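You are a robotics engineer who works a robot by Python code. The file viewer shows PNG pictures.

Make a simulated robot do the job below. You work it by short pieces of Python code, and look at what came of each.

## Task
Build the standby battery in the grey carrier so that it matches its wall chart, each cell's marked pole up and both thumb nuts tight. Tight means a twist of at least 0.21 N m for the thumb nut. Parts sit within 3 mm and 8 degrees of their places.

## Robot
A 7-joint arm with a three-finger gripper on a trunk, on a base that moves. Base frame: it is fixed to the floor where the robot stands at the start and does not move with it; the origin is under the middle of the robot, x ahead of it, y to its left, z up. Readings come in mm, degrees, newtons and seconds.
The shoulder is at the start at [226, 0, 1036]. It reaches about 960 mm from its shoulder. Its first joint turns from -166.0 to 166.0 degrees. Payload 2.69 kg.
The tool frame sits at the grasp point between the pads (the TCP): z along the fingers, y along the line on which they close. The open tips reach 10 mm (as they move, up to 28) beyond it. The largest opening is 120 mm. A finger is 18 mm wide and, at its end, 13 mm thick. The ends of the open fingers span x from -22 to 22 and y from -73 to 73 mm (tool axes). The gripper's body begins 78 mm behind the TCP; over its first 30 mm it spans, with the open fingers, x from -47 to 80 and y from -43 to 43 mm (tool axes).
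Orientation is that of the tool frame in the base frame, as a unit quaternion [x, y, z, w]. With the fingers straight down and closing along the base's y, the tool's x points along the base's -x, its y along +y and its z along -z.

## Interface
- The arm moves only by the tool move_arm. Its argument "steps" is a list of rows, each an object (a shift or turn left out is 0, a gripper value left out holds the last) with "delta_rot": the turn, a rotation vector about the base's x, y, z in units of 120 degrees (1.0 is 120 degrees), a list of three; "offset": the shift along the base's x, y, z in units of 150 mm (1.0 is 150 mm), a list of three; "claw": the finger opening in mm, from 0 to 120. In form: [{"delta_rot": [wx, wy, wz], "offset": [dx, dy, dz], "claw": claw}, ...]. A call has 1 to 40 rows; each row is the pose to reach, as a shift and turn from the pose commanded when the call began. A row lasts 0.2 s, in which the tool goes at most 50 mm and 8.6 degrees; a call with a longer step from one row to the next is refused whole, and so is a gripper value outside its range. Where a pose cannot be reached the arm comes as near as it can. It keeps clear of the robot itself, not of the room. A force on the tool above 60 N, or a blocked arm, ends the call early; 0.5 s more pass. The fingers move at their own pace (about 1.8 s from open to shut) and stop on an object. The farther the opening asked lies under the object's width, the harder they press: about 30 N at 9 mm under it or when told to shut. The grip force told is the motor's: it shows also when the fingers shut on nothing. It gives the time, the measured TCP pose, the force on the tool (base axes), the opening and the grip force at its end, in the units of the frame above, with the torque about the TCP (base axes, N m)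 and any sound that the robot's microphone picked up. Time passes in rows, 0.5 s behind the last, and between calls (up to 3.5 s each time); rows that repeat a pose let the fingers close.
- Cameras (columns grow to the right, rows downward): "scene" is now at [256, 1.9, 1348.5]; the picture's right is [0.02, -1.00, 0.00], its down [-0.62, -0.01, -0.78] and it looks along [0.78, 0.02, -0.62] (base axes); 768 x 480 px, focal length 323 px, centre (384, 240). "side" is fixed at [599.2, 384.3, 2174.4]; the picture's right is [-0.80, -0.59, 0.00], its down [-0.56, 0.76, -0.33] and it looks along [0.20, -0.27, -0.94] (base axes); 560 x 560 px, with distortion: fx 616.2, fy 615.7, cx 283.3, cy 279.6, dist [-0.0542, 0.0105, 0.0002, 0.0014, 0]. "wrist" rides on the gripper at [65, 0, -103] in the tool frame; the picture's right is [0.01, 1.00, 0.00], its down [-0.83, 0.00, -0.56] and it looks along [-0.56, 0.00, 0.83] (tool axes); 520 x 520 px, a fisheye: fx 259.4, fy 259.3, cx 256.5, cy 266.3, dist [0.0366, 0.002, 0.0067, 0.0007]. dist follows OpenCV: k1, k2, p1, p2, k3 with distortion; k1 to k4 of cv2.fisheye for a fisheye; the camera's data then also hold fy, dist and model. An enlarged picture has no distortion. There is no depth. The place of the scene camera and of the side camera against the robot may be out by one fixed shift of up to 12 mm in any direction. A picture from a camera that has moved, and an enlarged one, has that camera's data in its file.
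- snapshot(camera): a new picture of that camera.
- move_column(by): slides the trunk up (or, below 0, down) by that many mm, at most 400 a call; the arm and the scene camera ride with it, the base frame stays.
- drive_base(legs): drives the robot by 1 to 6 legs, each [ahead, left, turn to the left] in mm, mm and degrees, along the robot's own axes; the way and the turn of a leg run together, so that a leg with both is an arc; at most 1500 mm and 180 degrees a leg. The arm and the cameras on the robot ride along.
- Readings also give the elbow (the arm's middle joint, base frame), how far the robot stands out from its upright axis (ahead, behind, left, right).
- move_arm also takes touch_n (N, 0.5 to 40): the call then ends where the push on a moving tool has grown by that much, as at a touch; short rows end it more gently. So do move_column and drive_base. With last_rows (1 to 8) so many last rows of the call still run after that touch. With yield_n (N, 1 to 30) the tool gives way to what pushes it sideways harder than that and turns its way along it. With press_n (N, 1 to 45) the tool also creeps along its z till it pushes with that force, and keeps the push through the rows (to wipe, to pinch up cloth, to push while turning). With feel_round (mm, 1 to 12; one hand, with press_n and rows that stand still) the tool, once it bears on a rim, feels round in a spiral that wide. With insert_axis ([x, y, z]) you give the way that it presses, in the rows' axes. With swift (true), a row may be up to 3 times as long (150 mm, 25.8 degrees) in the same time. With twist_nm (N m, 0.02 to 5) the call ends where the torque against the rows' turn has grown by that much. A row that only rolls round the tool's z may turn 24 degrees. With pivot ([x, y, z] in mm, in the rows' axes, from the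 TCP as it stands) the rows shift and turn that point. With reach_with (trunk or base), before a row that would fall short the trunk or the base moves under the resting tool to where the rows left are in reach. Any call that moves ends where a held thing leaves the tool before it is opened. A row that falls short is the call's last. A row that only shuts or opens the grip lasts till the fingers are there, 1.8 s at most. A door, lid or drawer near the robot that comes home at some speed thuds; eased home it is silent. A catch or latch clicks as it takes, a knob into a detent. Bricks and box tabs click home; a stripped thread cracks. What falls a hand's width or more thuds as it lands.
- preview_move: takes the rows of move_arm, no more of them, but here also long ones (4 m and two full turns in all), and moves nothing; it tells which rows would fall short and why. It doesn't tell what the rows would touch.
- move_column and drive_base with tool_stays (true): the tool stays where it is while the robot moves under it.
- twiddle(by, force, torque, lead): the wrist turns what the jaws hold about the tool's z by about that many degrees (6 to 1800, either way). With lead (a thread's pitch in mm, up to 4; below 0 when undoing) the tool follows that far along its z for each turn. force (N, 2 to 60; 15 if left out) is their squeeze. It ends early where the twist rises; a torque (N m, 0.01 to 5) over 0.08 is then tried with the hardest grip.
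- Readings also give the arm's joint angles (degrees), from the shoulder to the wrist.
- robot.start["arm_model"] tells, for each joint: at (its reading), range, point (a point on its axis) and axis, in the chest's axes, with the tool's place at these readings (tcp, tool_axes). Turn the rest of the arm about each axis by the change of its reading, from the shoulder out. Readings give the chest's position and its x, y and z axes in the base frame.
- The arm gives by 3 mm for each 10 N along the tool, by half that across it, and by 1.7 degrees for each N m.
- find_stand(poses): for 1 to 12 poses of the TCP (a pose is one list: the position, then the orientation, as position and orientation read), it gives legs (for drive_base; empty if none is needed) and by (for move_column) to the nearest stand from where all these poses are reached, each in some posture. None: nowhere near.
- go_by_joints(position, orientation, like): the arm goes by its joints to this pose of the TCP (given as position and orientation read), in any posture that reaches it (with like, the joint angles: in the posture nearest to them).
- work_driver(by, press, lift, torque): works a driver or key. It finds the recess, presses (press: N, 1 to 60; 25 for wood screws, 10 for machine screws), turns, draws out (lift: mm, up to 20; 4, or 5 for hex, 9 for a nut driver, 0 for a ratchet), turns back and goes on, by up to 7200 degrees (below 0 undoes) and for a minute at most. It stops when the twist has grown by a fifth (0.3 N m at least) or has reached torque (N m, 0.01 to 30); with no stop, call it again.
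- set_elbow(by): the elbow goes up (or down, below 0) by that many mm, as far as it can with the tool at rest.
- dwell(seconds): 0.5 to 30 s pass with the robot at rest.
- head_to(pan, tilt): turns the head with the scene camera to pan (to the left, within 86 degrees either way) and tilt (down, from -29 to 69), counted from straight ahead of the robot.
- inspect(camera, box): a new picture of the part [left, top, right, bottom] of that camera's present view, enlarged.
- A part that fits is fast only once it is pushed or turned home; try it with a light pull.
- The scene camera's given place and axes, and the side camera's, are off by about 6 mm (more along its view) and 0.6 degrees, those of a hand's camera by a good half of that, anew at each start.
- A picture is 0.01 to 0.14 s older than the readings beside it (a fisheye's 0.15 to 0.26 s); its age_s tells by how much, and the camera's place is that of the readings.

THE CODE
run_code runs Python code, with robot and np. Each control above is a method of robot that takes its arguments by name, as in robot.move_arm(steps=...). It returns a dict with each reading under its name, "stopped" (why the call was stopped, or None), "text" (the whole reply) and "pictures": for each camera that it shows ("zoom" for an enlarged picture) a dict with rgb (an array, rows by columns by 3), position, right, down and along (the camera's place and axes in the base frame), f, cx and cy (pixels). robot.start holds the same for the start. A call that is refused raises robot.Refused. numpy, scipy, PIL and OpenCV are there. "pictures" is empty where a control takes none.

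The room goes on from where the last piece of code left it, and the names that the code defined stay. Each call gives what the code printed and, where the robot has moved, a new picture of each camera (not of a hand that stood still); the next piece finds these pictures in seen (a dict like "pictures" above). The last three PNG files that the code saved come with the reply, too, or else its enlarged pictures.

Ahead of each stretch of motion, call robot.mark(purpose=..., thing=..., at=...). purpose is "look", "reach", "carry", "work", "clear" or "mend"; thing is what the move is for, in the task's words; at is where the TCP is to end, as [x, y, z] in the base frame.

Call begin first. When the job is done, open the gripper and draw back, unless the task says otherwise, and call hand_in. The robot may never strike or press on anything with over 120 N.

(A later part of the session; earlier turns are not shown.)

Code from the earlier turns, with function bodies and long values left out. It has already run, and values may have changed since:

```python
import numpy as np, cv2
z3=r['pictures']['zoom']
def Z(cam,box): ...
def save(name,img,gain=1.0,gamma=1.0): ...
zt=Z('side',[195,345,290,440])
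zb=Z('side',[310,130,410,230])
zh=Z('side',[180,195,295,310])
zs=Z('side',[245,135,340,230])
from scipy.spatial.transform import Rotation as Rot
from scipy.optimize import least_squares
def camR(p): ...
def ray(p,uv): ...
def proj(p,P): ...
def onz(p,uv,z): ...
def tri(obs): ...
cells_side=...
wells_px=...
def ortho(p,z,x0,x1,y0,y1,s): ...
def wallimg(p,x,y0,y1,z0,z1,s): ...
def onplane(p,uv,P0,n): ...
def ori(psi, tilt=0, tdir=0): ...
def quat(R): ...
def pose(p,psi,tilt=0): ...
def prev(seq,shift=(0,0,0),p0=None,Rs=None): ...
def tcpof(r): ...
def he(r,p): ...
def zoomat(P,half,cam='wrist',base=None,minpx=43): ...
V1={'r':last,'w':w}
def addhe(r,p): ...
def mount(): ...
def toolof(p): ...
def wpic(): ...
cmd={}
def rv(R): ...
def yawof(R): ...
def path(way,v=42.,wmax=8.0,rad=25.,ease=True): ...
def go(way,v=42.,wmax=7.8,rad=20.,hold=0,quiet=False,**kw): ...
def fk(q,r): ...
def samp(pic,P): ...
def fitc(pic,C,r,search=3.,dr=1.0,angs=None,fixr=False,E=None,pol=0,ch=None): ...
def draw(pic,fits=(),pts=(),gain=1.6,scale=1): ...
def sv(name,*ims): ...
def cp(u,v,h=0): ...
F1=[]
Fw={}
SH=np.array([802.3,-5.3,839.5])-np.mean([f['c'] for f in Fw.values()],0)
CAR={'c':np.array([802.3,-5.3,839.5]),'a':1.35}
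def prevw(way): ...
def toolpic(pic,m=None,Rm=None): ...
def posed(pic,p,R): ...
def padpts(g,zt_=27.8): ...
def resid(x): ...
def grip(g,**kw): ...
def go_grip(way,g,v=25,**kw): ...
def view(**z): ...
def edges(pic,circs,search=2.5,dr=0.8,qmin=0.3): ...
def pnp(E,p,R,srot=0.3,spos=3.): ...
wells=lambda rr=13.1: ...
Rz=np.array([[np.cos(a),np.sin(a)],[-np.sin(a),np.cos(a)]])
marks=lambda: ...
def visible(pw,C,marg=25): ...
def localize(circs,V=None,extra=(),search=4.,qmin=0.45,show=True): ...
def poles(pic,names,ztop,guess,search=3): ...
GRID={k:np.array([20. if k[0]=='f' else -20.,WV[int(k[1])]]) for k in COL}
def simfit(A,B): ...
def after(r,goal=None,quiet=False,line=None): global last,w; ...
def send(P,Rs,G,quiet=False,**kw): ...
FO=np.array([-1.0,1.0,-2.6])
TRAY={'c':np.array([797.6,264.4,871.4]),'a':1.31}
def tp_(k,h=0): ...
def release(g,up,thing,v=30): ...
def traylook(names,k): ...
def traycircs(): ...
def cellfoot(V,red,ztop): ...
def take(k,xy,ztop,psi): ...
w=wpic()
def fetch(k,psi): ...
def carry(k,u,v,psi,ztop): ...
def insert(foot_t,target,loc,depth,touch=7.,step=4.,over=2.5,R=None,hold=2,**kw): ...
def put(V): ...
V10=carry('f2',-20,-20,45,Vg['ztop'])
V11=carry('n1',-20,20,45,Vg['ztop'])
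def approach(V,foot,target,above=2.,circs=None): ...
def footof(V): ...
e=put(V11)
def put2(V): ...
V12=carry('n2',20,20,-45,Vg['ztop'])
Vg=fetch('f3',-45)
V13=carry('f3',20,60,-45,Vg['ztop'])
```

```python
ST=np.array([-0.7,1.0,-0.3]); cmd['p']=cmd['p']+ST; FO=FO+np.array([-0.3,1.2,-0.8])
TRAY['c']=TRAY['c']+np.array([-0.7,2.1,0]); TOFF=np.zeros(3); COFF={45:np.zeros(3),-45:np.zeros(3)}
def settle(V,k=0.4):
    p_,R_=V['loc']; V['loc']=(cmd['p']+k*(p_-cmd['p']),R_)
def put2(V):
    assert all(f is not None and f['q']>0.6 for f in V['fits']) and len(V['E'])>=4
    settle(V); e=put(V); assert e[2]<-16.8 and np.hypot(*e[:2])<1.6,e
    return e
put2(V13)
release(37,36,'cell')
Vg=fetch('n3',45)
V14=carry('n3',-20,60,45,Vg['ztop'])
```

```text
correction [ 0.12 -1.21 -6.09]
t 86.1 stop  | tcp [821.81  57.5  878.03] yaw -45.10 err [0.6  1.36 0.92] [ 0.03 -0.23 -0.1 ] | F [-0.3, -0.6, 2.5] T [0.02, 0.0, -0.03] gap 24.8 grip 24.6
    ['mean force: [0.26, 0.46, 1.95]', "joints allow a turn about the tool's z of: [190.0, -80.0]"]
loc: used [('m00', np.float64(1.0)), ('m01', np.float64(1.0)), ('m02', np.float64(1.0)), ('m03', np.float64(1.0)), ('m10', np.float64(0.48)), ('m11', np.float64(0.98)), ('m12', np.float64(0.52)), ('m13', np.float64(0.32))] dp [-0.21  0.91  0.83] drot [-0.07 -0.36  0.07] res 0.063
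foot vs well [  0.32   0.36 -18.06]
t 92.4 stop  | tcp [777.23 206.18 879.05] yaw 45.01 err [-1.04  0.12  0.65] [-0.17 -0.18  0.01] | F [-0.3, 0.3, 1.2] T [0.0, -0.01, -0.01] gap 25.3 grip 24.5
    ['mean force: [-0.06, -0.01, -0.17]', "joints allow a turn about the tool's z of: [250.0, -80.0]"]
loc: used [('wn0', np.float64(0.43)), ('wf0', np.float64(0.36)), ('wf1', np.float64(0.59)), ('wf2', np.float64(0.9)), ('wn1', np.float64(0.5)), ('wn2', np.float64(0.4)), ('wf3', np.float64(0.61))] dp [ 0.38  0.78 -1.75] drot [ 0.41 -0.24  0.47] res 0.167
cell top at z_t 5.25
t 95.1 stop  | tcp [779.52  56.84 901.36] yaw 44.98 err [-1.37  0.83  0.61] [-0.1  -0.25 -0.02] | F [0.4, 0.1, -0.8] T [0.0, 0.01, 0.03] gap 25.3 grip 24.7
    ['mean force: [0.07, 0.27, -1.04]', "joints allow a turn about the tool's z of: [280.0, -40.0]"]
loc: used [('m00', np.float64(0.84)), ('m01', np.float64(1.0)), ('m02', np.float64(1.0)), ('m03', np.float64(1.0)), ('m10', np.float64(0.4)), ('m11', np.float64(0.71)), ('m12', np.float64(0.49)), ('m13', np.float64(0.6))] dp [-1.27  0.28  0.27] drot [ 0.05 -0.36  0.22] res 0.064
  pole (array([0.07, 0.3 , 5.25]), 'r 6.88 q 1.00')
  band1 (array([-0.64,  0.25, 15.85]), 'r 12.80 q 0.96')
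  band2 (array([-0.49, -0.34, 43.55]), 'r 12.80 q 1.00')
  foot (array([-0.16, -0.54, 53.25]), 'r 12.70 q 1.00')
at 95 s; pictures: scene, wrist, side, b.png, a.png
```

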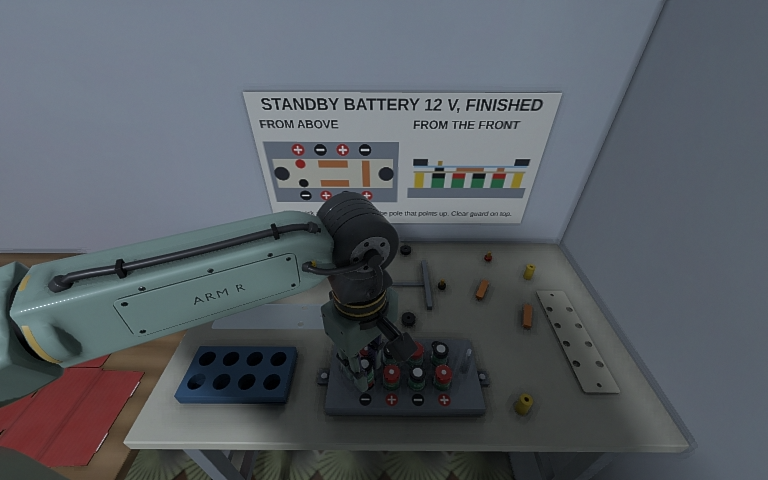

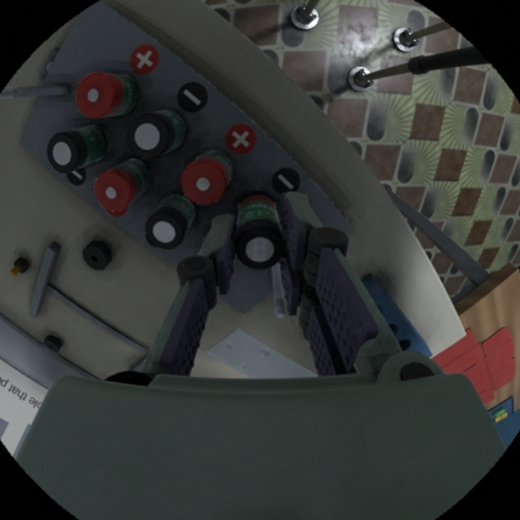

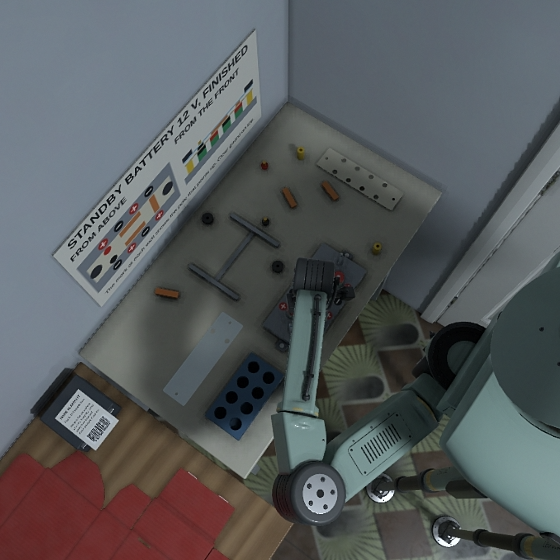

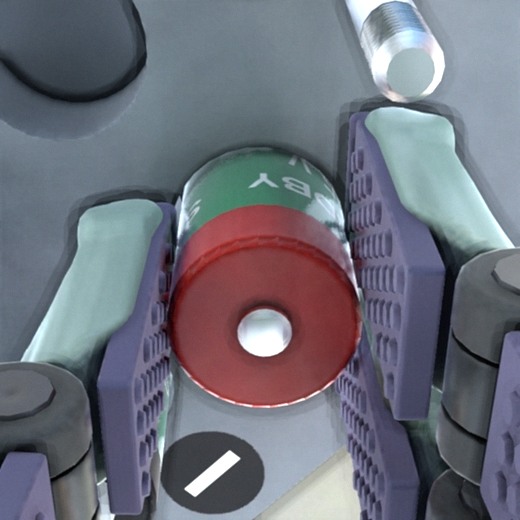

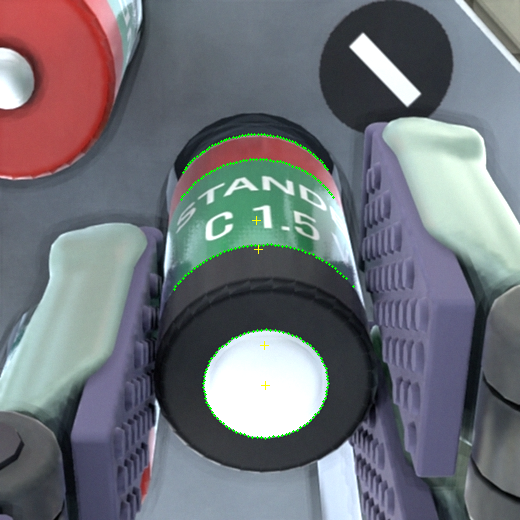

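```python
V14['ztop']=7.4; cellfoot(V14,False,7.4)
put2(V14)
# close look at the studs and the small parts while the arm rests
W=view(); localize(marks(),W)
pw=posed(w,*W['loc'])
zs1=Z('scene',[500,380,550,428]); zs2=Z('scene',[430,335,500,400])
sv('a.png',draw(zs1,gain=1.8),draw(zs2,gain=1.8))
```

```text
pole (array([-1.18,  0.34,  7.4 ]), 'r 7.01 q 1.00')
  band1 (array([-1.54,  0.26, 18.  ]), 'r 12.80 q 0.96')
  band2 (array([-1.21, -0.33, 45.7 ]), 'r 12.80 q 1.00')
  foot (array([-0.84, -0.53, 55.4 ]), 'r 12.70 q 1.00')
correction [-0.91 -0.55 -4.47]
t 97.3 stop  | tcp [779.79  56.25 878.99] yaw 44.99 err [-0.19  0.79  1.71] [-0.1  -0.21 -0.01] | F [0.1, -0.5, 3.0] T [0.01, 0.01, 0.02] gap 25.3 grip 25.1
    ['mean force: [0.79, -0.15, 2.71]', "joints allow a turn about the tool's z of: [280.0, -60.0]"]
loc: used [('m00', np.float64(0.69)), ('m01', np.float64(1.0)), ('m02', np.float64(1.0)), ('m03', np.float64(1.0)), ('m10', np.float64(0.46)), ('m11', np.float64(0.49)), ('m12', np.float64(0.53)), ('m13', np.float64(0.58))] dp [-0.87  0.3   1.14] drot [ 0.08 -0.44  0.22] res 0.067
foot vs well [ -0.29   0.22 -17.97]
loc: used [('m00', np.float64(0.69)), ('m01', np.float64(1.0)), ('m02', np.float64(1.0)), ('m03', np.float64(1.0)), ('m10', np.float64(0.46)), ('m11', np.float64(0.38)), ('m12', np.float64(0.52)), ('m13', np.float64(0.59))] dp [-0.81  0.44  0.85] drot [-0.09 -0.4   0.19] res 0.069
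at 97 s; pictures: scene, wrist, side, b.png, a.png
```

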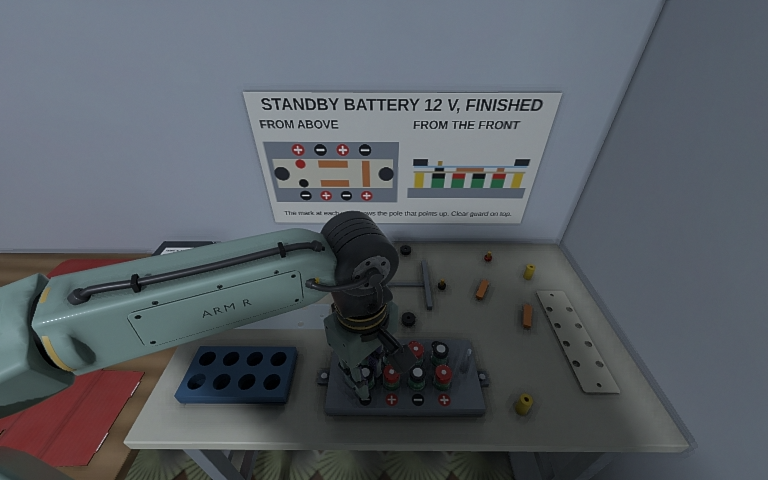

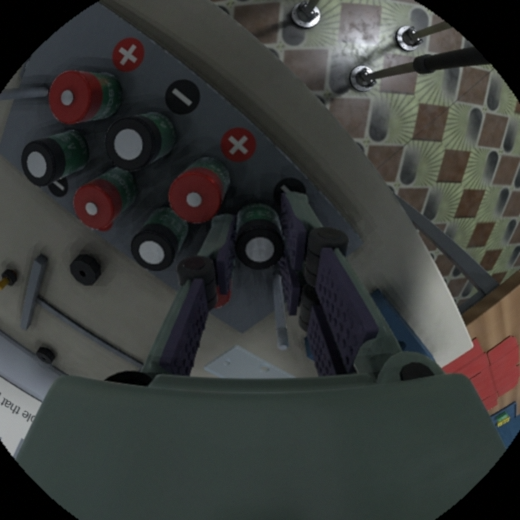

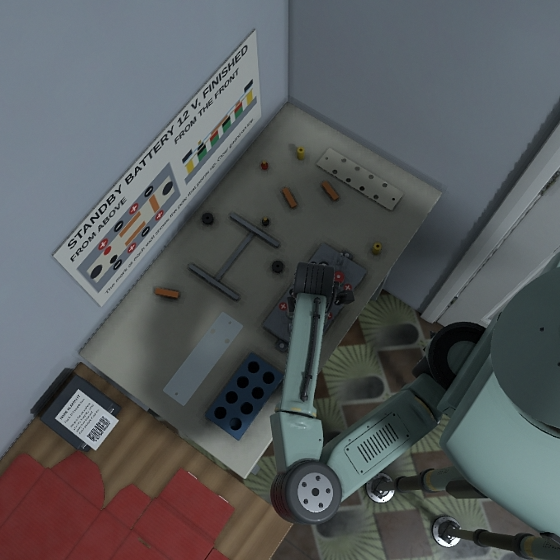

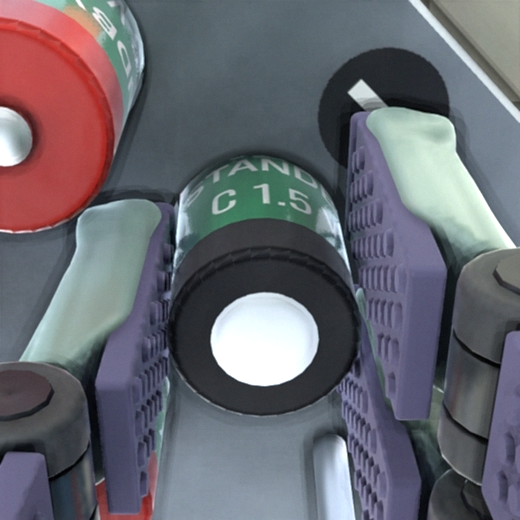

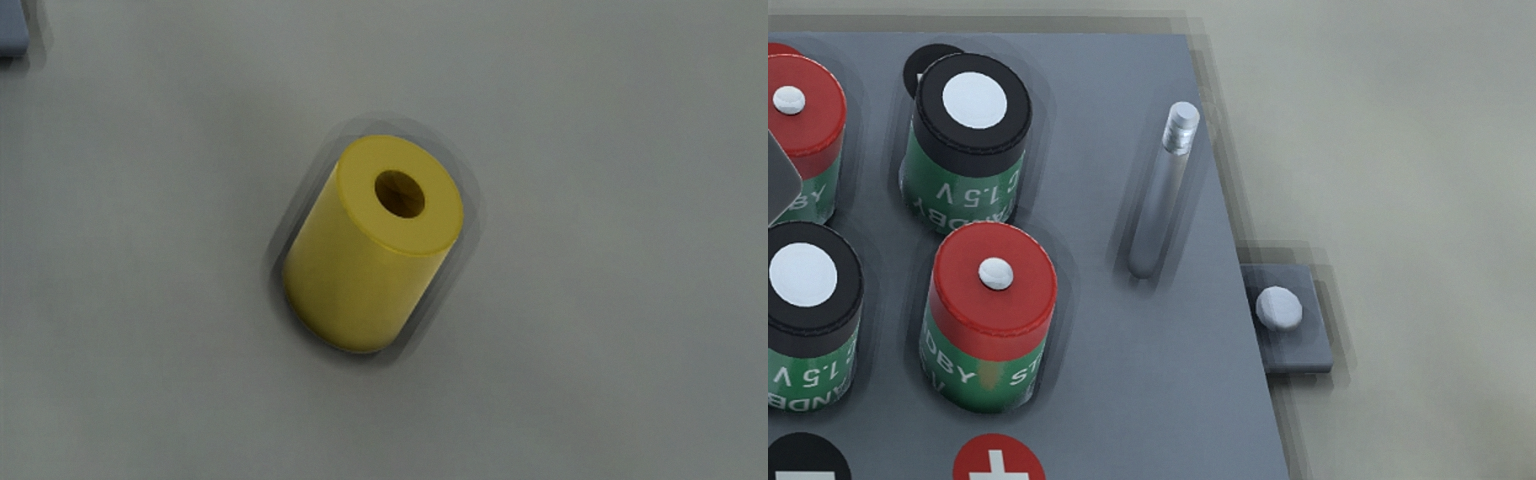

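```python
SC=robot.snapshot(camera='scene')['pictures']['scene']; SD=robot.snapshot(camera='side')['pictures']['side']
def adj(pic,x):
    q=dict(pic); R=Rot.from_rotvec(np.radians(x[3:6])).as_matrix(); q['position']=np.array(pic['position'])+x[:3]
    q['right'],q['down'],q['along']=(R@camR(pic).T).T; return q
sc_board=Z('scene',[525,280,635,400]); sc_far=Z('scene',[425,240,553,335]); sc_tray=Z('scene',[175,335,303,415]); sc_car=Z('scene',[365,335,493,420]); sc_mid=Z('scene',[380,238,470,335])
sv('a.png',draw(sc_board),draw(sc_far)); sv('b.png',draw(sc_tray),draw(sc_car)); sv('c.png',draw(sc_mid))
print(SC['position'],sc_board['position'])
```

```text
[ 517.    23.3 1348.4] [ 517.    23.3 1348.4]
at 97 s; pictures: a.png, b.png, c.png
```

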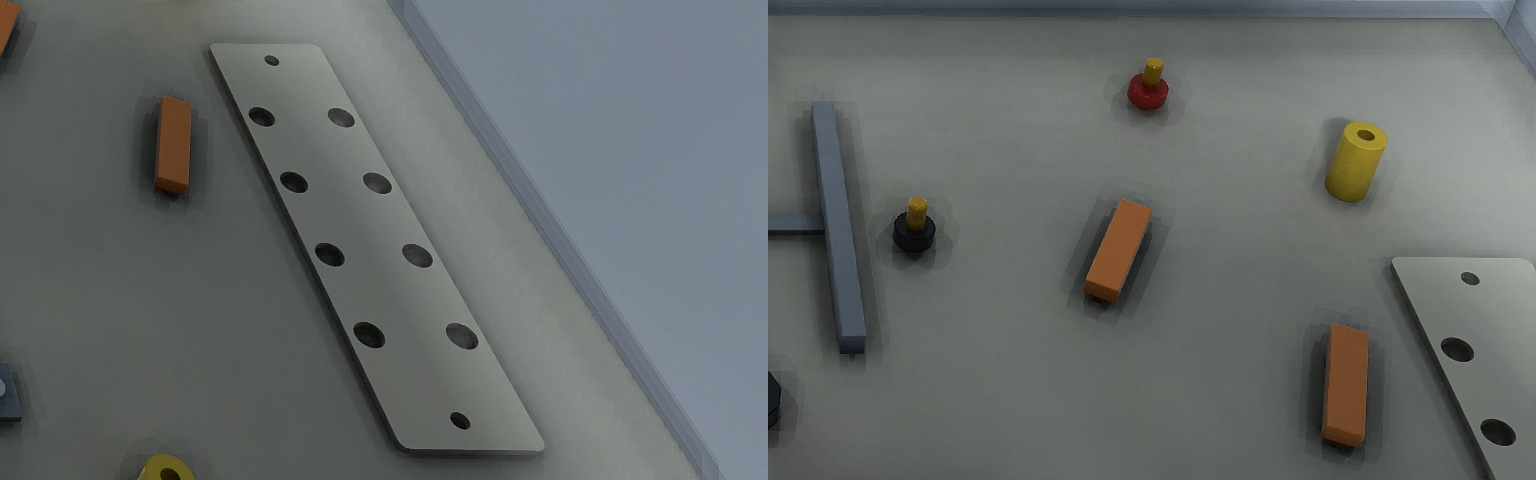

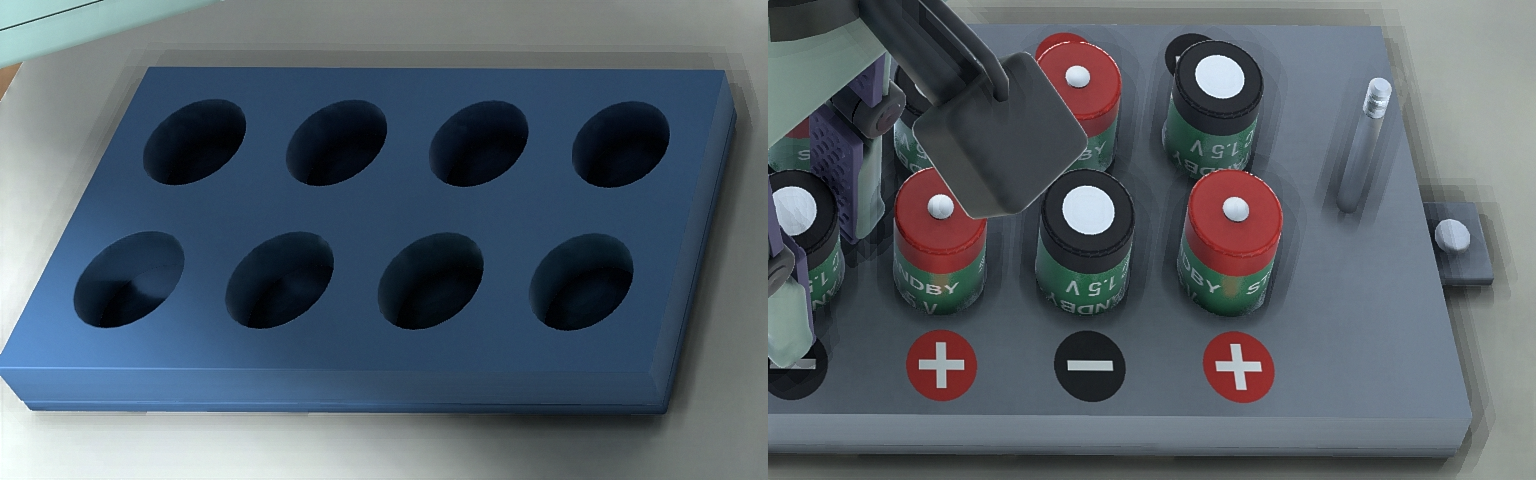

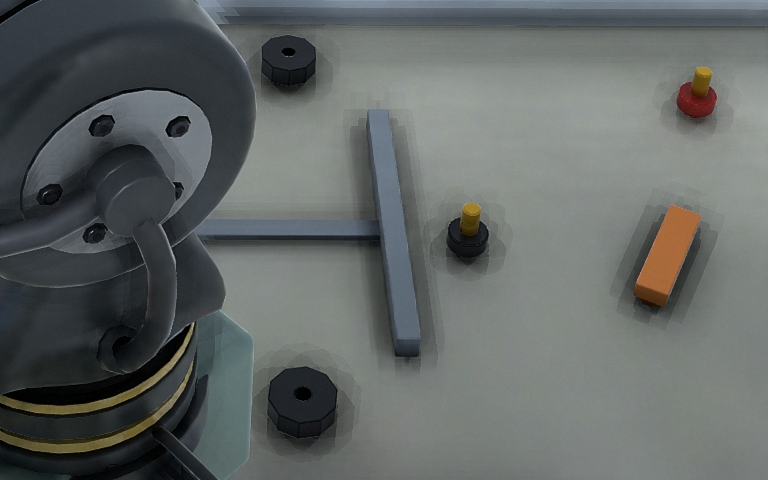

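```python
def ref(pic,uv,z,r_,pol=-1,dr=.7,ch=(0,1,0)):
    f=fitc(pic,onz(pic,uv,z)[0],r_,search=1.5,dr=dr,pol=pol,ch=list(ch) if pol else None)
    if f is None or f['q']<0.5: print('weak',uv,None if f is None else f['q']); return np.array(uv,float),None
    return proj(pic,f['c'])[0],f['r']
OB=[] # cam, pic, uv, point key, weight
KN={}
for k,uv in wells_px.items():
    KN['w'+k]=cp(*GRID[k]); OB.append(('side',z3,proj(z3,Fw[k]['c'])[0],'w'+k,1))
for i,k in enumerate(['n0','n1','n2','n3','f0','f1','f2','f3']):
    OB.append(('w1',V1['carrier'],proj(V1['carrier'],F1[i]['c'])[0],'w'+k,1))
for v,uv in ((20,(173,365)),(-20,(322,366)),(-60,(471,367))):
    KN['m%d'%v]=cp(-47.1,v); OB.append(('scene',sc_car,ref(sc_car,uv,850,9.3)[0],'m%d'%v,1))
for k,uv in dict(f0=(194,141),f1=(336,142),f2=(478,143),f3=(621,144),n1=(279,280),n2=(430,281),n3=(581,281)).items():
    KN['t'+k]=tp_(k,-32); OB.append(('scene',sc_tray,ref(sc_tray,uv,850,13,ch=(0,0,1))[0],'t'+k,.5))
for k,uv in cells_side.items():
    KN['p'+k]=tp_(k); OB.append(('side',zt,np.array(uv,float)+.5,'p'+k,.3))
# board: a along its length (+ = far), b across (+ = left)
BH={'sF':(98,0),'sN':(-98,0)}
for i,a_ in enumerate((60,20,-20,-60)): BH['R%d'%i]=(a_,-20); BH['L%d'%i]=(a_,20)
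names=['sF','sN','R0','R1','R2','R3','L0','L1','L2','L3']
for cam,pic,z,uvs in (('side',zb,833,[(93,160),(465,387),(189,171),(264,216),(340,262),(416,309),(139,235),(214,281),(290,328),(367,376)]),
      ('scene',sc_board,830,[(272,60),(460,421),(341,117),(377,183),(417,255),(461,336),(262,116),(294,182),(329,254),(369,335)]),
      ('w1',V1['board'],820,[(274,440),(251,99),(236,386),(231,324),(224,255),(217,179),(304,386),(301,324),(298,255),(296,179)])):
    rs=[]
    for n,uv in zip(names,uvs):
        u,rr=ref(pic,uv,z,3.6 if n[0]=='s' else 5.8); OB.append((cam,pic,u,'b'+n,1)); rs.append(rr or 0)
    print(cam,np.array(rs))
FREE={'spFar':[('side',zs,(328,88)),('scene',sc_far,(598,135)),('w1',V1['small'],(76,315.5))],
 'spNear':[('side',z3,(549,47)),('scene',zs1,(400,194))],
 'red':[('side',zs,(114,161)),('scene',sc_far,(387,64)),('w1',V1['small'],(194,373))],
 'black':[('side',zs,(121,494)),('scene',sc_far,(150,203)),('w1',V1['small'],(410,257))],
 'nutFar':[('side',zh,(134,112)),('scene',sc_mid,(288,51)),('w1',V1['small'],(477.5,388))],
 'nutNear':[('side',zh,(475,346)),('scene',sc_mid,(303,394))],
 'studR':[('side',z3,(394,82)),('scene',zs2,(416,113)),('w1',V1['carrier'],(76,351))],
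 'studL':[('side',z3,(177,383)),('w1',V1['carrier'],(337,346))]}
fk_=list(FREE)
for n in fk_:
    for cam,pic,uv in FREE[n]: OB.append((cam,pic,np.array(uv,float),n,.4))
cams=['side','scene','w1']
x0=np.r_[SH,0,0,0, SH,0,0,0, 0,0,-2,0,0,0, 895,-322,819,1.3,98, np.concatenate([tri([(p,u) for c,p,u in FREE[n]])[0]+SH*.8 for n in fk_])]
def pts(x):
    D=dict(KN); bx,by,bz,ba,sl=x[18:23]; a=np.radians(ba)
    for n,(u,v) in BH.items():
        if n[0]=='s': u=np.sign(u)*sl
        D['b'+n]=np.array([bx+u*np.cos(a)-v*np.sin(a),by+u*np.sin(a)+v*np.cos(a),bz])
    for i,n in enumerate(fk_): D[n]=x[23+3*i:26+3*i]
    return D
def res(x):
    D=pts(x); out=[]
    for cam,pic,uv,k,wt in OB:
        i=cams.index(cam); q=adj(pic,x[6*i:6*i+6]); out+=list((proj(q,D[k])[0]-uv)*np.linalg.norm(D[k]-q['position'])/q['f']/0.15*wt)
    return np.r_[out,x[3:6]/.8,x[9:12]/.8,x[15:18]/.4,x[12:15]/3]
s=least_squares(res,x0,loss='soft_l1'); X=s.x; print(X[:23]); D=pts(X)
for n in fk_: print(n,D[n])
print('rms mm',np.sqrt(np.mean(s.fun[:-12]**2))*.15)
ADJ={c:X[6*i:6*i+6] for i,c in enumerate(cams)}
for n in ('studR','studL'): print(n,Rz@(D[n]-CAR['c'])[:2],D[n][2]-CAR['c'][2])
```

```text
side [3.68 3.66 6.23 6.25 6.24 6.25 6.24 6.25 6.24 6.25]
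scene [3.61 3.59 6.23 6.23 6.23 6.23 6.17 6.17 6.17 6.19]
w1 [3.47 3.43 6.12 6.11 6.12 6.12 6.   6.03 6.06 6.05]
[   0.06   -3.09  -13.45   -0.01   -0.44   -0.15    3.08   -2.39  -12.96   -0.     -0.15    0.16   -1.28   -0.01   -0.8     0.11   -0.24   -0.15
  895.34 -323.69  818.82    0.82   98.03]
spFar [1050.14 -289.74  846.8 ]
spNear [ 757.21 -186.87  846.96]
red [1104.46 -212.41  839.19]
black [1009.74  -91.35  840.39]
nutFar [1126.6   -15.73  829.27]
nutNear [918.3  -16.1  828.93]
studR [ 804.5  -101.67  897.93]
studL [799.02  93.71 899.01]
rms mm 0.07520779945509028
studR [ -0.12 -98.19] 58.42711880569152
studL [-0.99 97.26] 59.51326533139718
at 97 s; pictures: none, as the robot has not moved
```

```python
def A(pic,cam): return adj(pic,ADJ[cam])
for n,pic,cam in (('spNear',zs1,'scene'),('spFar',sc_far,'scene'),('spFar',zs,'side')):
    q=A(pic,cam); f1=fitc(q,D[n],3.6,search=1,dr=.6,pol=-1,ch=[0,1,0]); 
    dv=D[n][:2]-q['position'][:2]; a0=np.degrees(np.arctan2(dv[1],dv[0]))
    f2=fitc(q,D[n],9,search=0,dr=.8,angs=a0+np.arange(-90,90,3),pol=1,ch=[1,1,-2]); print(n,f1['c'],f1['r'],f2['c'],f2['r'],f2['q'])
q=A(zs1,'scene')
for z in (814,815,816,817):
    dv=D['spNear'][:2]-q['position'][:2]; a0=np.degrees(np.arctan2(dv[1],dv[0]))+180
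    f=fitc(q,np.r_[D['spNear'][:2],z],9,search=1.5,dr=.6,angs=a0+np.arange(-70,70,3),fixr=True,pol=1,ch=[1,1,-2]); print(z,f['c'],f['q'])
q=A(sc_board,'scene')
print(prevw([((780,55,945),45),((1050,-290,900),-40),((1050,-290,860),-40),((800,94,960),-75),((800,94,885),-75),((757,-187,945),-105),((757,-187,860),-105),((804,-101,960),-105),((804,-101,885),-105),((895,-324,900),0.8),((895,-324,843),0.8),((802,-3,950),-88.65)]))
```

```text
spNear [ 757.17 -186.73  846.96] 3.550667271995965 [ 757.09 -186.67  846.96] 8.963801625227863 1.0
spFar [1050.22 -289.8   846.8 ] 3.4965394138394865 [1050.   -289.62  846.8 ] 8.912811372943652 1.0
spFar [1050.12 -289.75  846.8 ] 3.562194285052718 [1050.06 -289.62  846.8 ] 8.972309350871281 1.0
814 [ 757.67 -187.11  814.  ] 1.0
815 [ 757.23 -186.72  815.  ] 1.0
816 [ 756.79 -186.34  816.  ] 1.0
817 [ 756.35 -185.96  817.  ] 1.0
every row is in reach
at 97 s; pictures: scene, wrist, side
```

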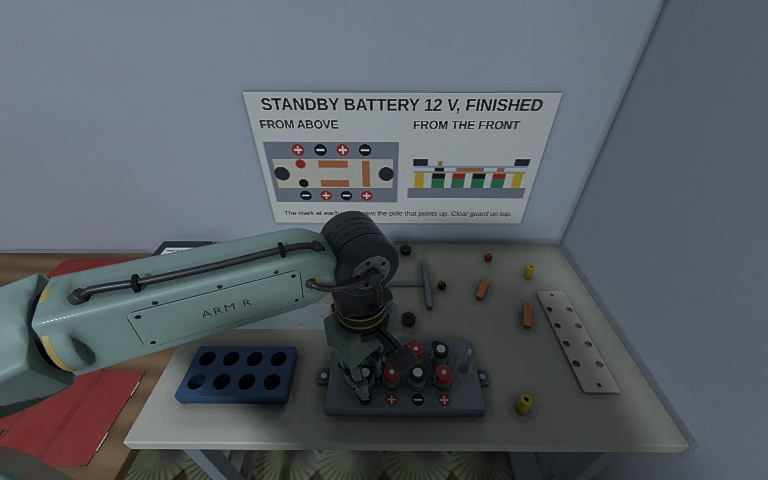

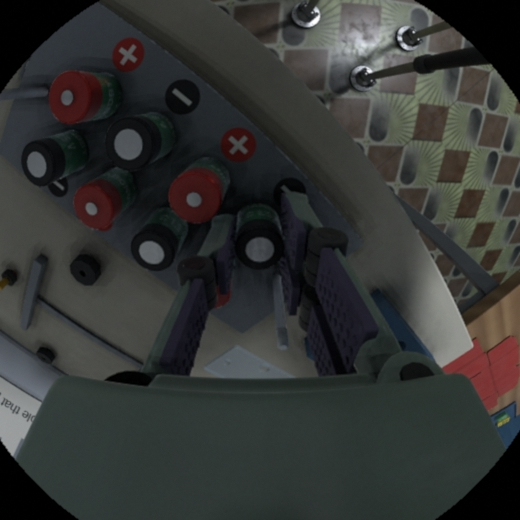

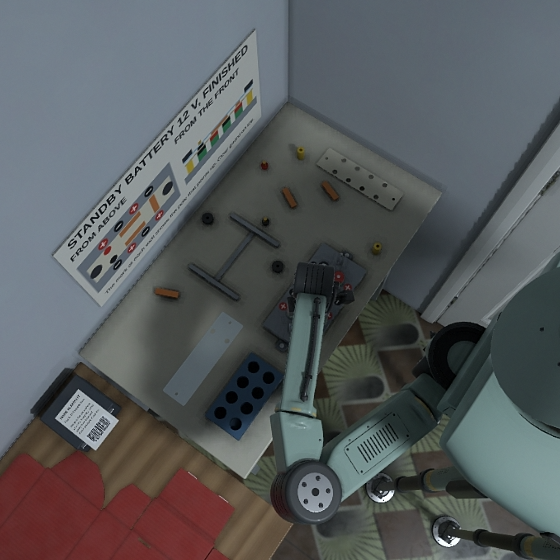

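```python
release(37,36,'cell')
c=np.array([1050.1,-289.7,847.]); p=cmd['p'].copy()
robot.mark(purpose='reach',thing='yellow spacer',at=[1050.1,-289.7,859.])
r=go([((p[0]+5,p[1]-5,945),42,36),((c[0]-40,c[1]+50,940),-36,32),((c[0],c[1],905),-40,32),((c[0],c[1],886),-40,32)],hold=2)
print(r['joint angles'],r['elbow'])
def bp(u,v,h=0):
    a=np.radians(BRD['a']); return BRD['c']+np.array([u*np.cos(a)-v*np.sin(a),u*np.sin(a)+v*np.cos(a),h])
BRD={'c':X[18:21].copy(),'a':X[21]}
bcircs=lambda:[('b'+n,bp(*uv),3.6 if n[0]=='s' else 6.2,-1) for n,uv in BH.items()]
V15=view(sp=(c+[0,0,-10],22)); localize(bcircs(),V15)
q=posed(V15['sp'],*V15['cmd']); f1=fitc(q,c,3.6,search=4,dr=.6,pol=-1,ch=[0,1,0]); f2=fitc(q,f1['c'],9,search=0,dr=.7,angs=np.arange(-130,50,3),pol=1,ch=[1,1,-2]); print(f1['c'],f1['r'],f2['c'],f2['r'])
sv('a.png',draw(q,[f1,f2]))
```

```text
t 102.4 stop  | tcp [1050.2  -291.42  885.24] yaw -40.07 err [ 0.1  -1.72 -0.76] [-0.12  0.12 -0.07] | F [-1.0, 0.2, -0.1] T [-0.03, -0.02, -0.01] gap 32.4 grip 0.1
    ['mean force: [0.3, -0.13, -0.63]', "joints allow a turn about the tool's z of: [190.0, -150.0]"]
[-2.2, 99.4, 90.3, 62.5, -98.6, -94.0, -20.2] [844.8, 3.5, 1092.0]
loc: used [('bsF', np.float64(0.97)), ('bR0', np.float64(1.0)), ('bL0', np.float64(0.94)), ('bR1', np.float64(1.0)), ('bL1', np.float64(0.98)), ('bR2', np.float64(1.0)), ('bL2', np.float64(1.0))] dp [-0.17 -1.13 -0.12] drot [-0.03  0.12 -0.03] res 0.051
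[1050.01 -288.44  847.  ] 3.7000257795745406 [1050.16 -288.44  847.  ] 8.966577486496858
at 102 s; pictures: scene, wrist, side, a.png
```

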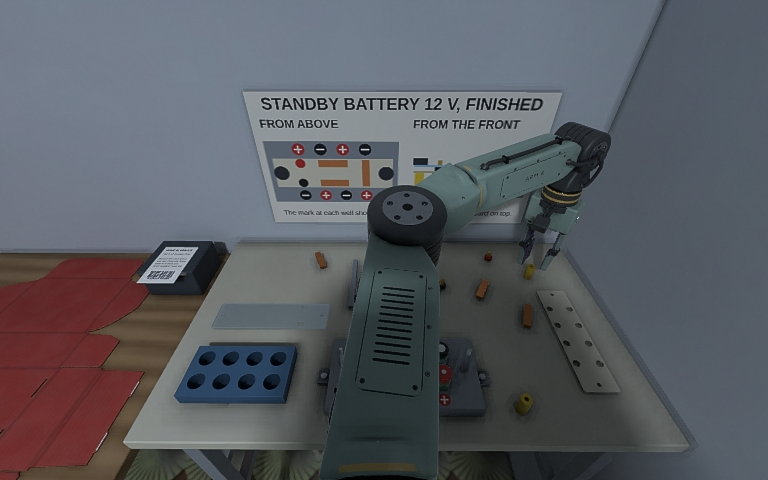

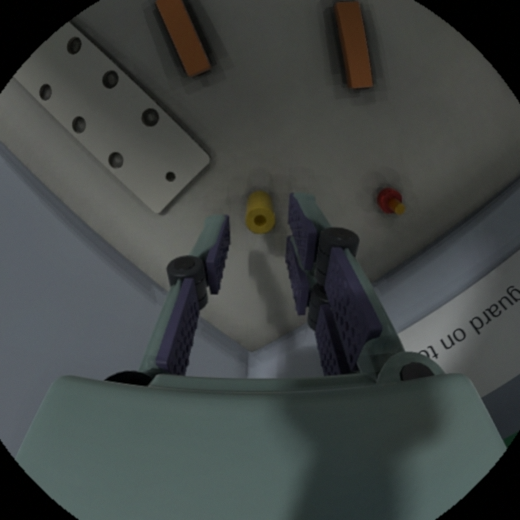

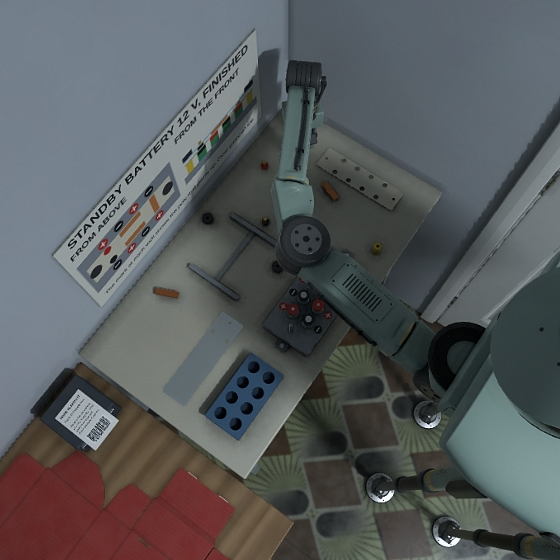

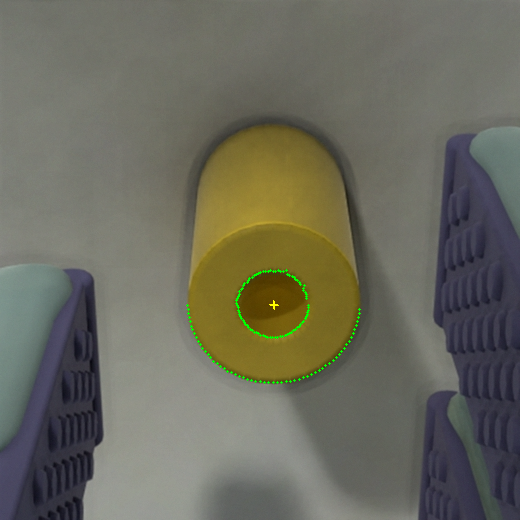

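```python
pl=posed(w,*V15['loc'])
V15['red']=zoomat(D['red']+[0,0,-12],20,base=pl); V15['s1']=zoomat((940,-250,823),40,base=pl); V15['s2']=zoomat((1005,-177,823),40,base=pl); V15['wall']=zoomat((1170,-200,850),110,base=pl)
sc_left=Z('scene',[200,240,360,340]); sc_guard=Z('scene',[205,275,335,356])
robot.mark(purpose='reach',thing='yellow spacer',at=[1050.1,-289.1,859.])
r=go_grip([((1050.1,-289.0,859),-40,None)],11,v=14)
V16=view(sp=(c+[0,0,-10],22)); localize(bcircs(),V16)
sv('a.png',draw(V15['red'],gain=2),draw(V15['s1'],gain=2),draw(V15['s2'],gain=2)); sv('b.png',draw(V16['sp']),draw(V15['wall']))
sv('c.png',draw(sc_left))
```

```text
t 104.4 stop  | tcp [1049.52 -289.69  858.77] yaw -40.02 err [-0.58 -0.69 -0.23] [-0.18  0.11 -0.02] | F [-0.1, -0.6, 0.3] T [0.03, 0.0, -0.01] gap 16.5 grip 14.6
    ['mean force: [0.25, -0.13, 0.15]', "joints allow a turn about the tool's z of: [190.0, -150.0]"]
loc: used [('bsF', np.float64(0.98)), ('bR0', np.float64(1.0)), ('bL0', np.float64(0.94)), ('bR1', np.float64(1.0)), ('bL1', np.float64(1.0))] dp [ 0.19 -0.11 -0.57] drot [-0.   -0.02  0.05] res 0.057
at 104 s; pictures: scene, wrist, side, a.png, b.png, c.png
```

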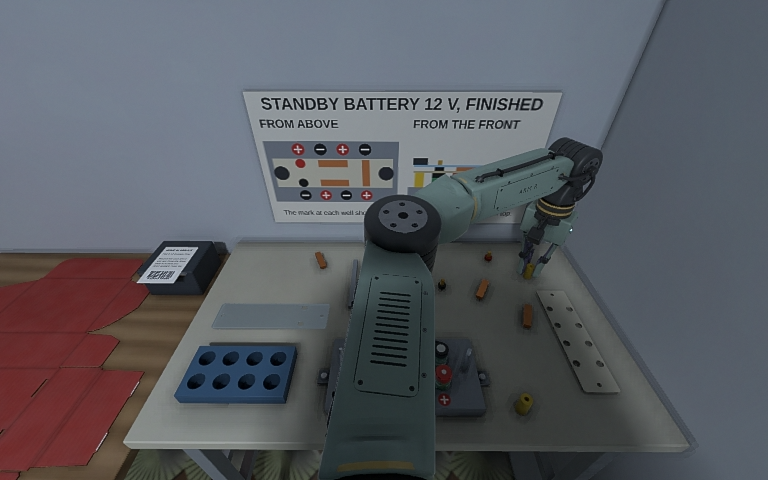

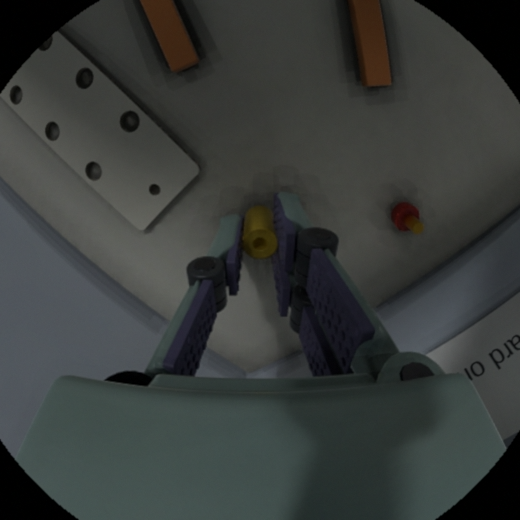

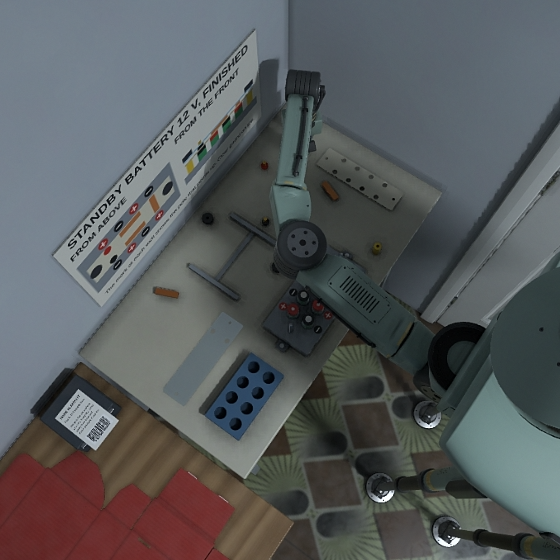

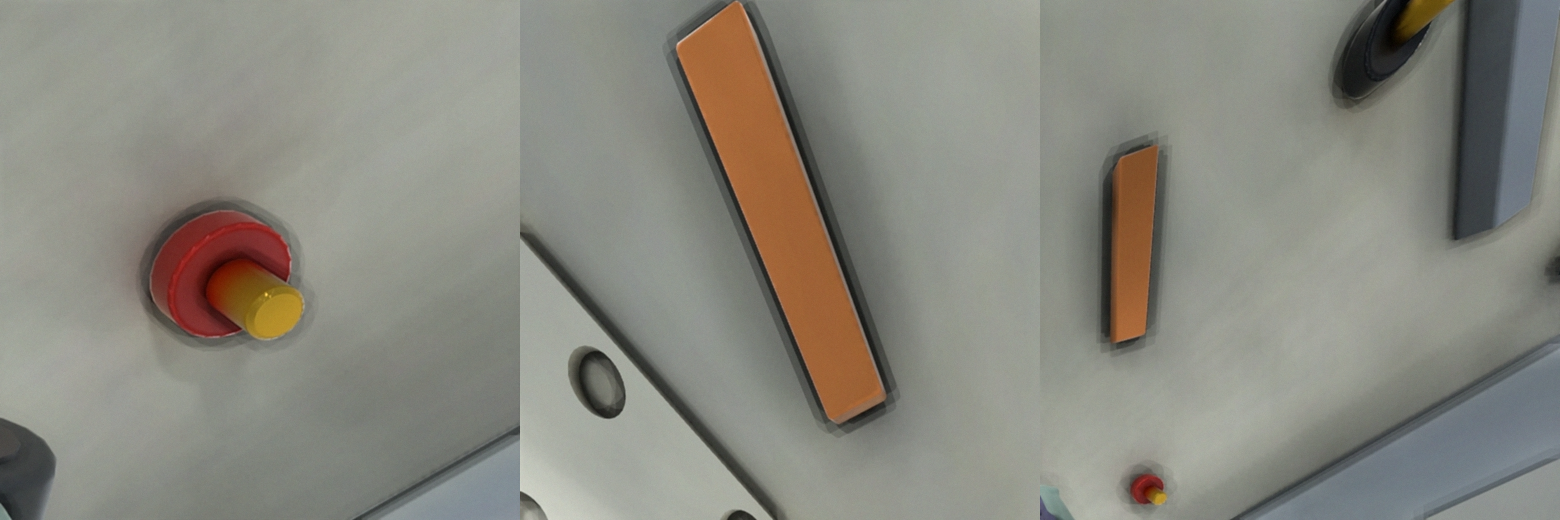

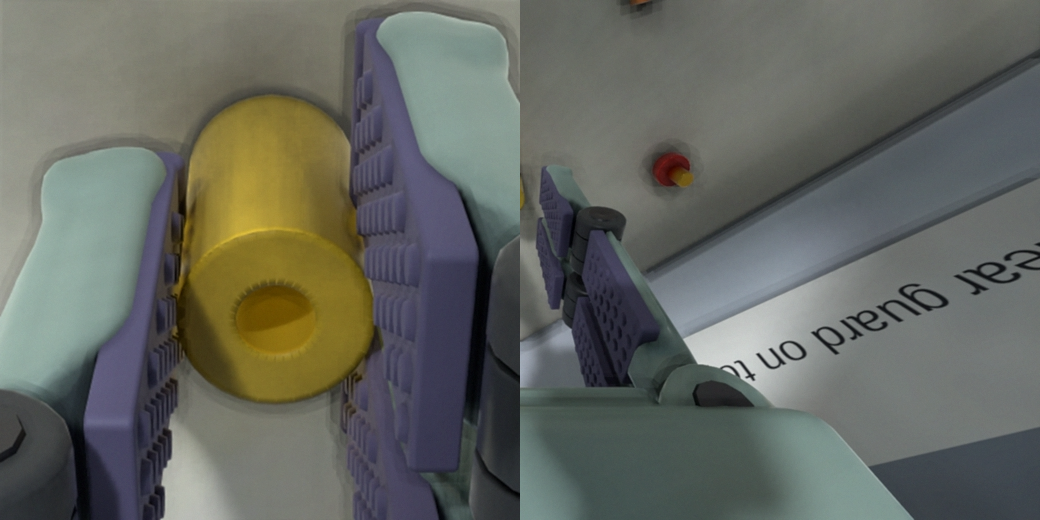

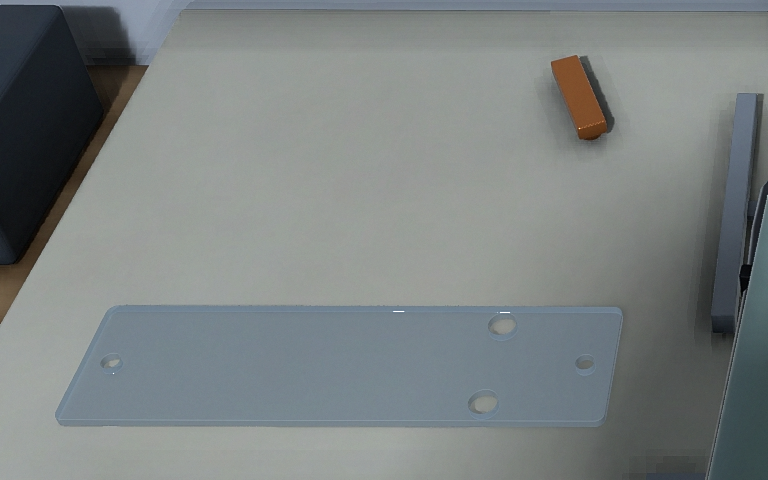

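```python
ccircs=lambda:[('c'+k,cp(*GRID[k],32.0),7.02,1) for k in ('f1','f3','n0','n2')]
def spfit(V,ztop):
    tp=toolpic(V['sp'])
    f2=fitc(tp,(0,0.4,ztop),9,search=2.5,dr=.6,angs=np.arange(115,245,3),pol=1,ch=[1,1,-2],fixr=True)
    f1=fitc(tp,f2['c'],3.65,search=.6,dr=.5,pol=-1,ch=[0,1,0])
    fb=fitc(tp,(f2['c'][0],f2['c'][1],ztop+31.6),9,search=2,dr=.5,angs=np.arange(-65,65,2),pol=1,ch=[1,1,-2],fixr=True)
    for n,f in (('top',f2),('bore',f1),('foot',fb)): print(' ',n,None if f is None else (f['c'],'r %.2f q %.2f'%(f['r'],f['q'])))
    V['fits']=(f2,f1,fb); return tp
spfit(V16,11.4)
t=cp(0,98,58.4); p=cmd['p'].copy()
robot.mark(purpose='carry',thing='yellow spacer',at=[float(t[0]),float(t[1]),883.])
r=go([(p+[0,0,30],None,None),((p[0]-45,p[1]+70,968),-44,None),((t[0]+12,t[1]-18,970),-75,None),((t[0],t[1],962),-75,None),((t[0],t[1],947),-75,None)],v=38,rad=16,hold=3)
V17=view(sp=(cmd['p']+[0,0,-30],24)); localize(marks(),V17)
tp=spfit(V17,11.4)
q=posed(V17['sp'],*V17['loc']); sv('a.png',draw(tp,V17['fits']),draw(q,pts=[[cp(0,98,h)+[3*np.cos(a_),3*np.sin(a_),0] for a_ in np.arange(0,6.28,.3) for h in (0,58.4)]]))
```

```text
top (array([ 0.04,  0.56, 11.4 ]), 'r 9.00 q 0.98')
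  bore (array([ 0.06,  0.44, 11.4 ]), 'r 3.67 q 0.94')
  foot (array([ 0.09,  0.55, 43.  ]), 'r 9.00 q 1.00')
t 108.3 stop  | tcp [800.49  94.48 947.91] yaw -74.93 err [0.49 0.01 0.91] [-0.11 -0.    0.07] | F [0.3, 0.1, -0.5] T [0.0, 0.01, 0.02] gap 16.5 grip 14.6
    ['mean force: [0.28, 0.08, 0.02]', "joints allow a turn about the tool's z of: [150.0, -60.0]"]
loc: used [('m00', np.float64(1.0)), ('m01', np.float64(0.86)), ('m02', np.float64(0.48)), ('m03', np.float64(0.43)), ('m10', np.float64(0.48)), ('m11', np.float64(0.36)), ('m12', np.float64(0.72)), ('m13', np.float64(0.88))] dp [0.11 0.11 1.48] drot [ 0.07 -0.11  0.33] res 0.076
  top (array([-0.07,  0.57, 11.4 ]), 'r 9.00 q 0.95')
  bore (array([-0.25,  0.61, 11.4 ]), 'r 3.58 q 0.94')
  foot (array([ 0.11,  0.61, 43.  ]), 'r 9.00 q 1.00')
at 108 s; pictures: scene, wrist, side, a.png
```

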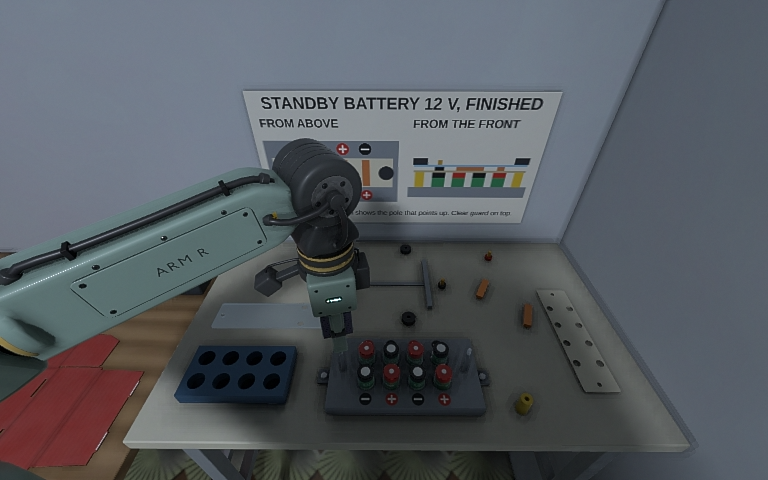

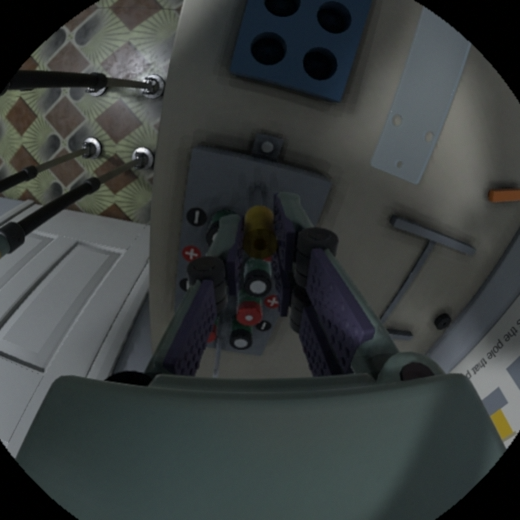

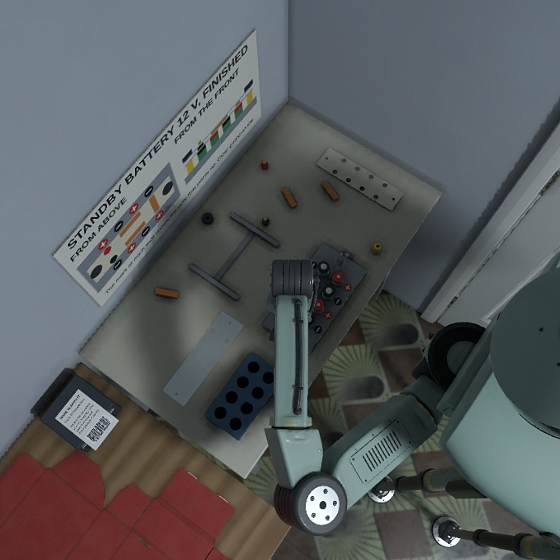

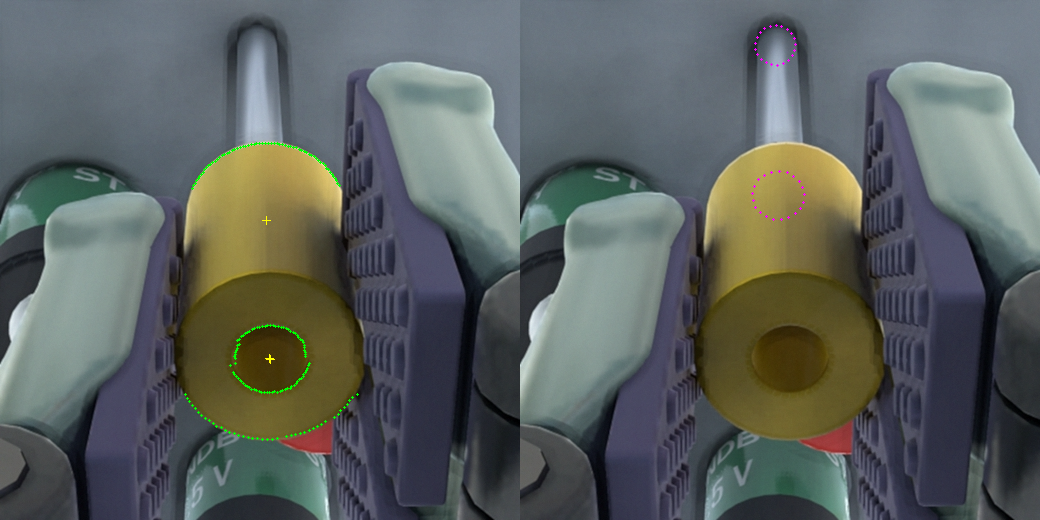

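```python
foot=np.array([0.08,0.6,43.2]); settle(V17,0.5)
r=insert(foot,cp(0,98,58.4),V17['loc'],58.4,touch=5,step=5,over=1.2)
W=view(sp=(cmd['p']+[0,0,-25],30)); p_,R_=localize(marks(),W); print('foot vs seat',p_+R_@foot-cp(0,98))
sv('a.png',draw(W['sp']))
```

```text
correction [-0.7  -0.35 -6.64]
t 112.1 stop stopped in row 16: the force on the tool changed by as much  | tcp [799.74  93.79 882.47] yaw -74.82 err [ 0.45 -0.33  0.  ] [-0.12 -0.    0.18] | F [0.3, 0.9, 0.0] T [0.06, -0.02, 0.0] gap 16.5 grip 14.3
    ["joints allow a turn about the tool's z of: [150.0, -120.0]"]
loc: used [('m00', np.float64(0.96)), ('m01', np.float64(0.69)), ('m02', np.float64(0.46)), ('m03', np.float64(0.41)), ('m10', np.float64(0.52)), ('m11', np.float64(0.51)), ('m12', np.float64(0.68)), ('m13', np.float64(0.6))] dp [-0.18 -0.14  0.68] drot [ 0.   -0.09  0.32] res 0.079
foot vs seat [-0.25 -0.25  0.45]
at 112 s; pictures: scene, wrist, side, a.png
```

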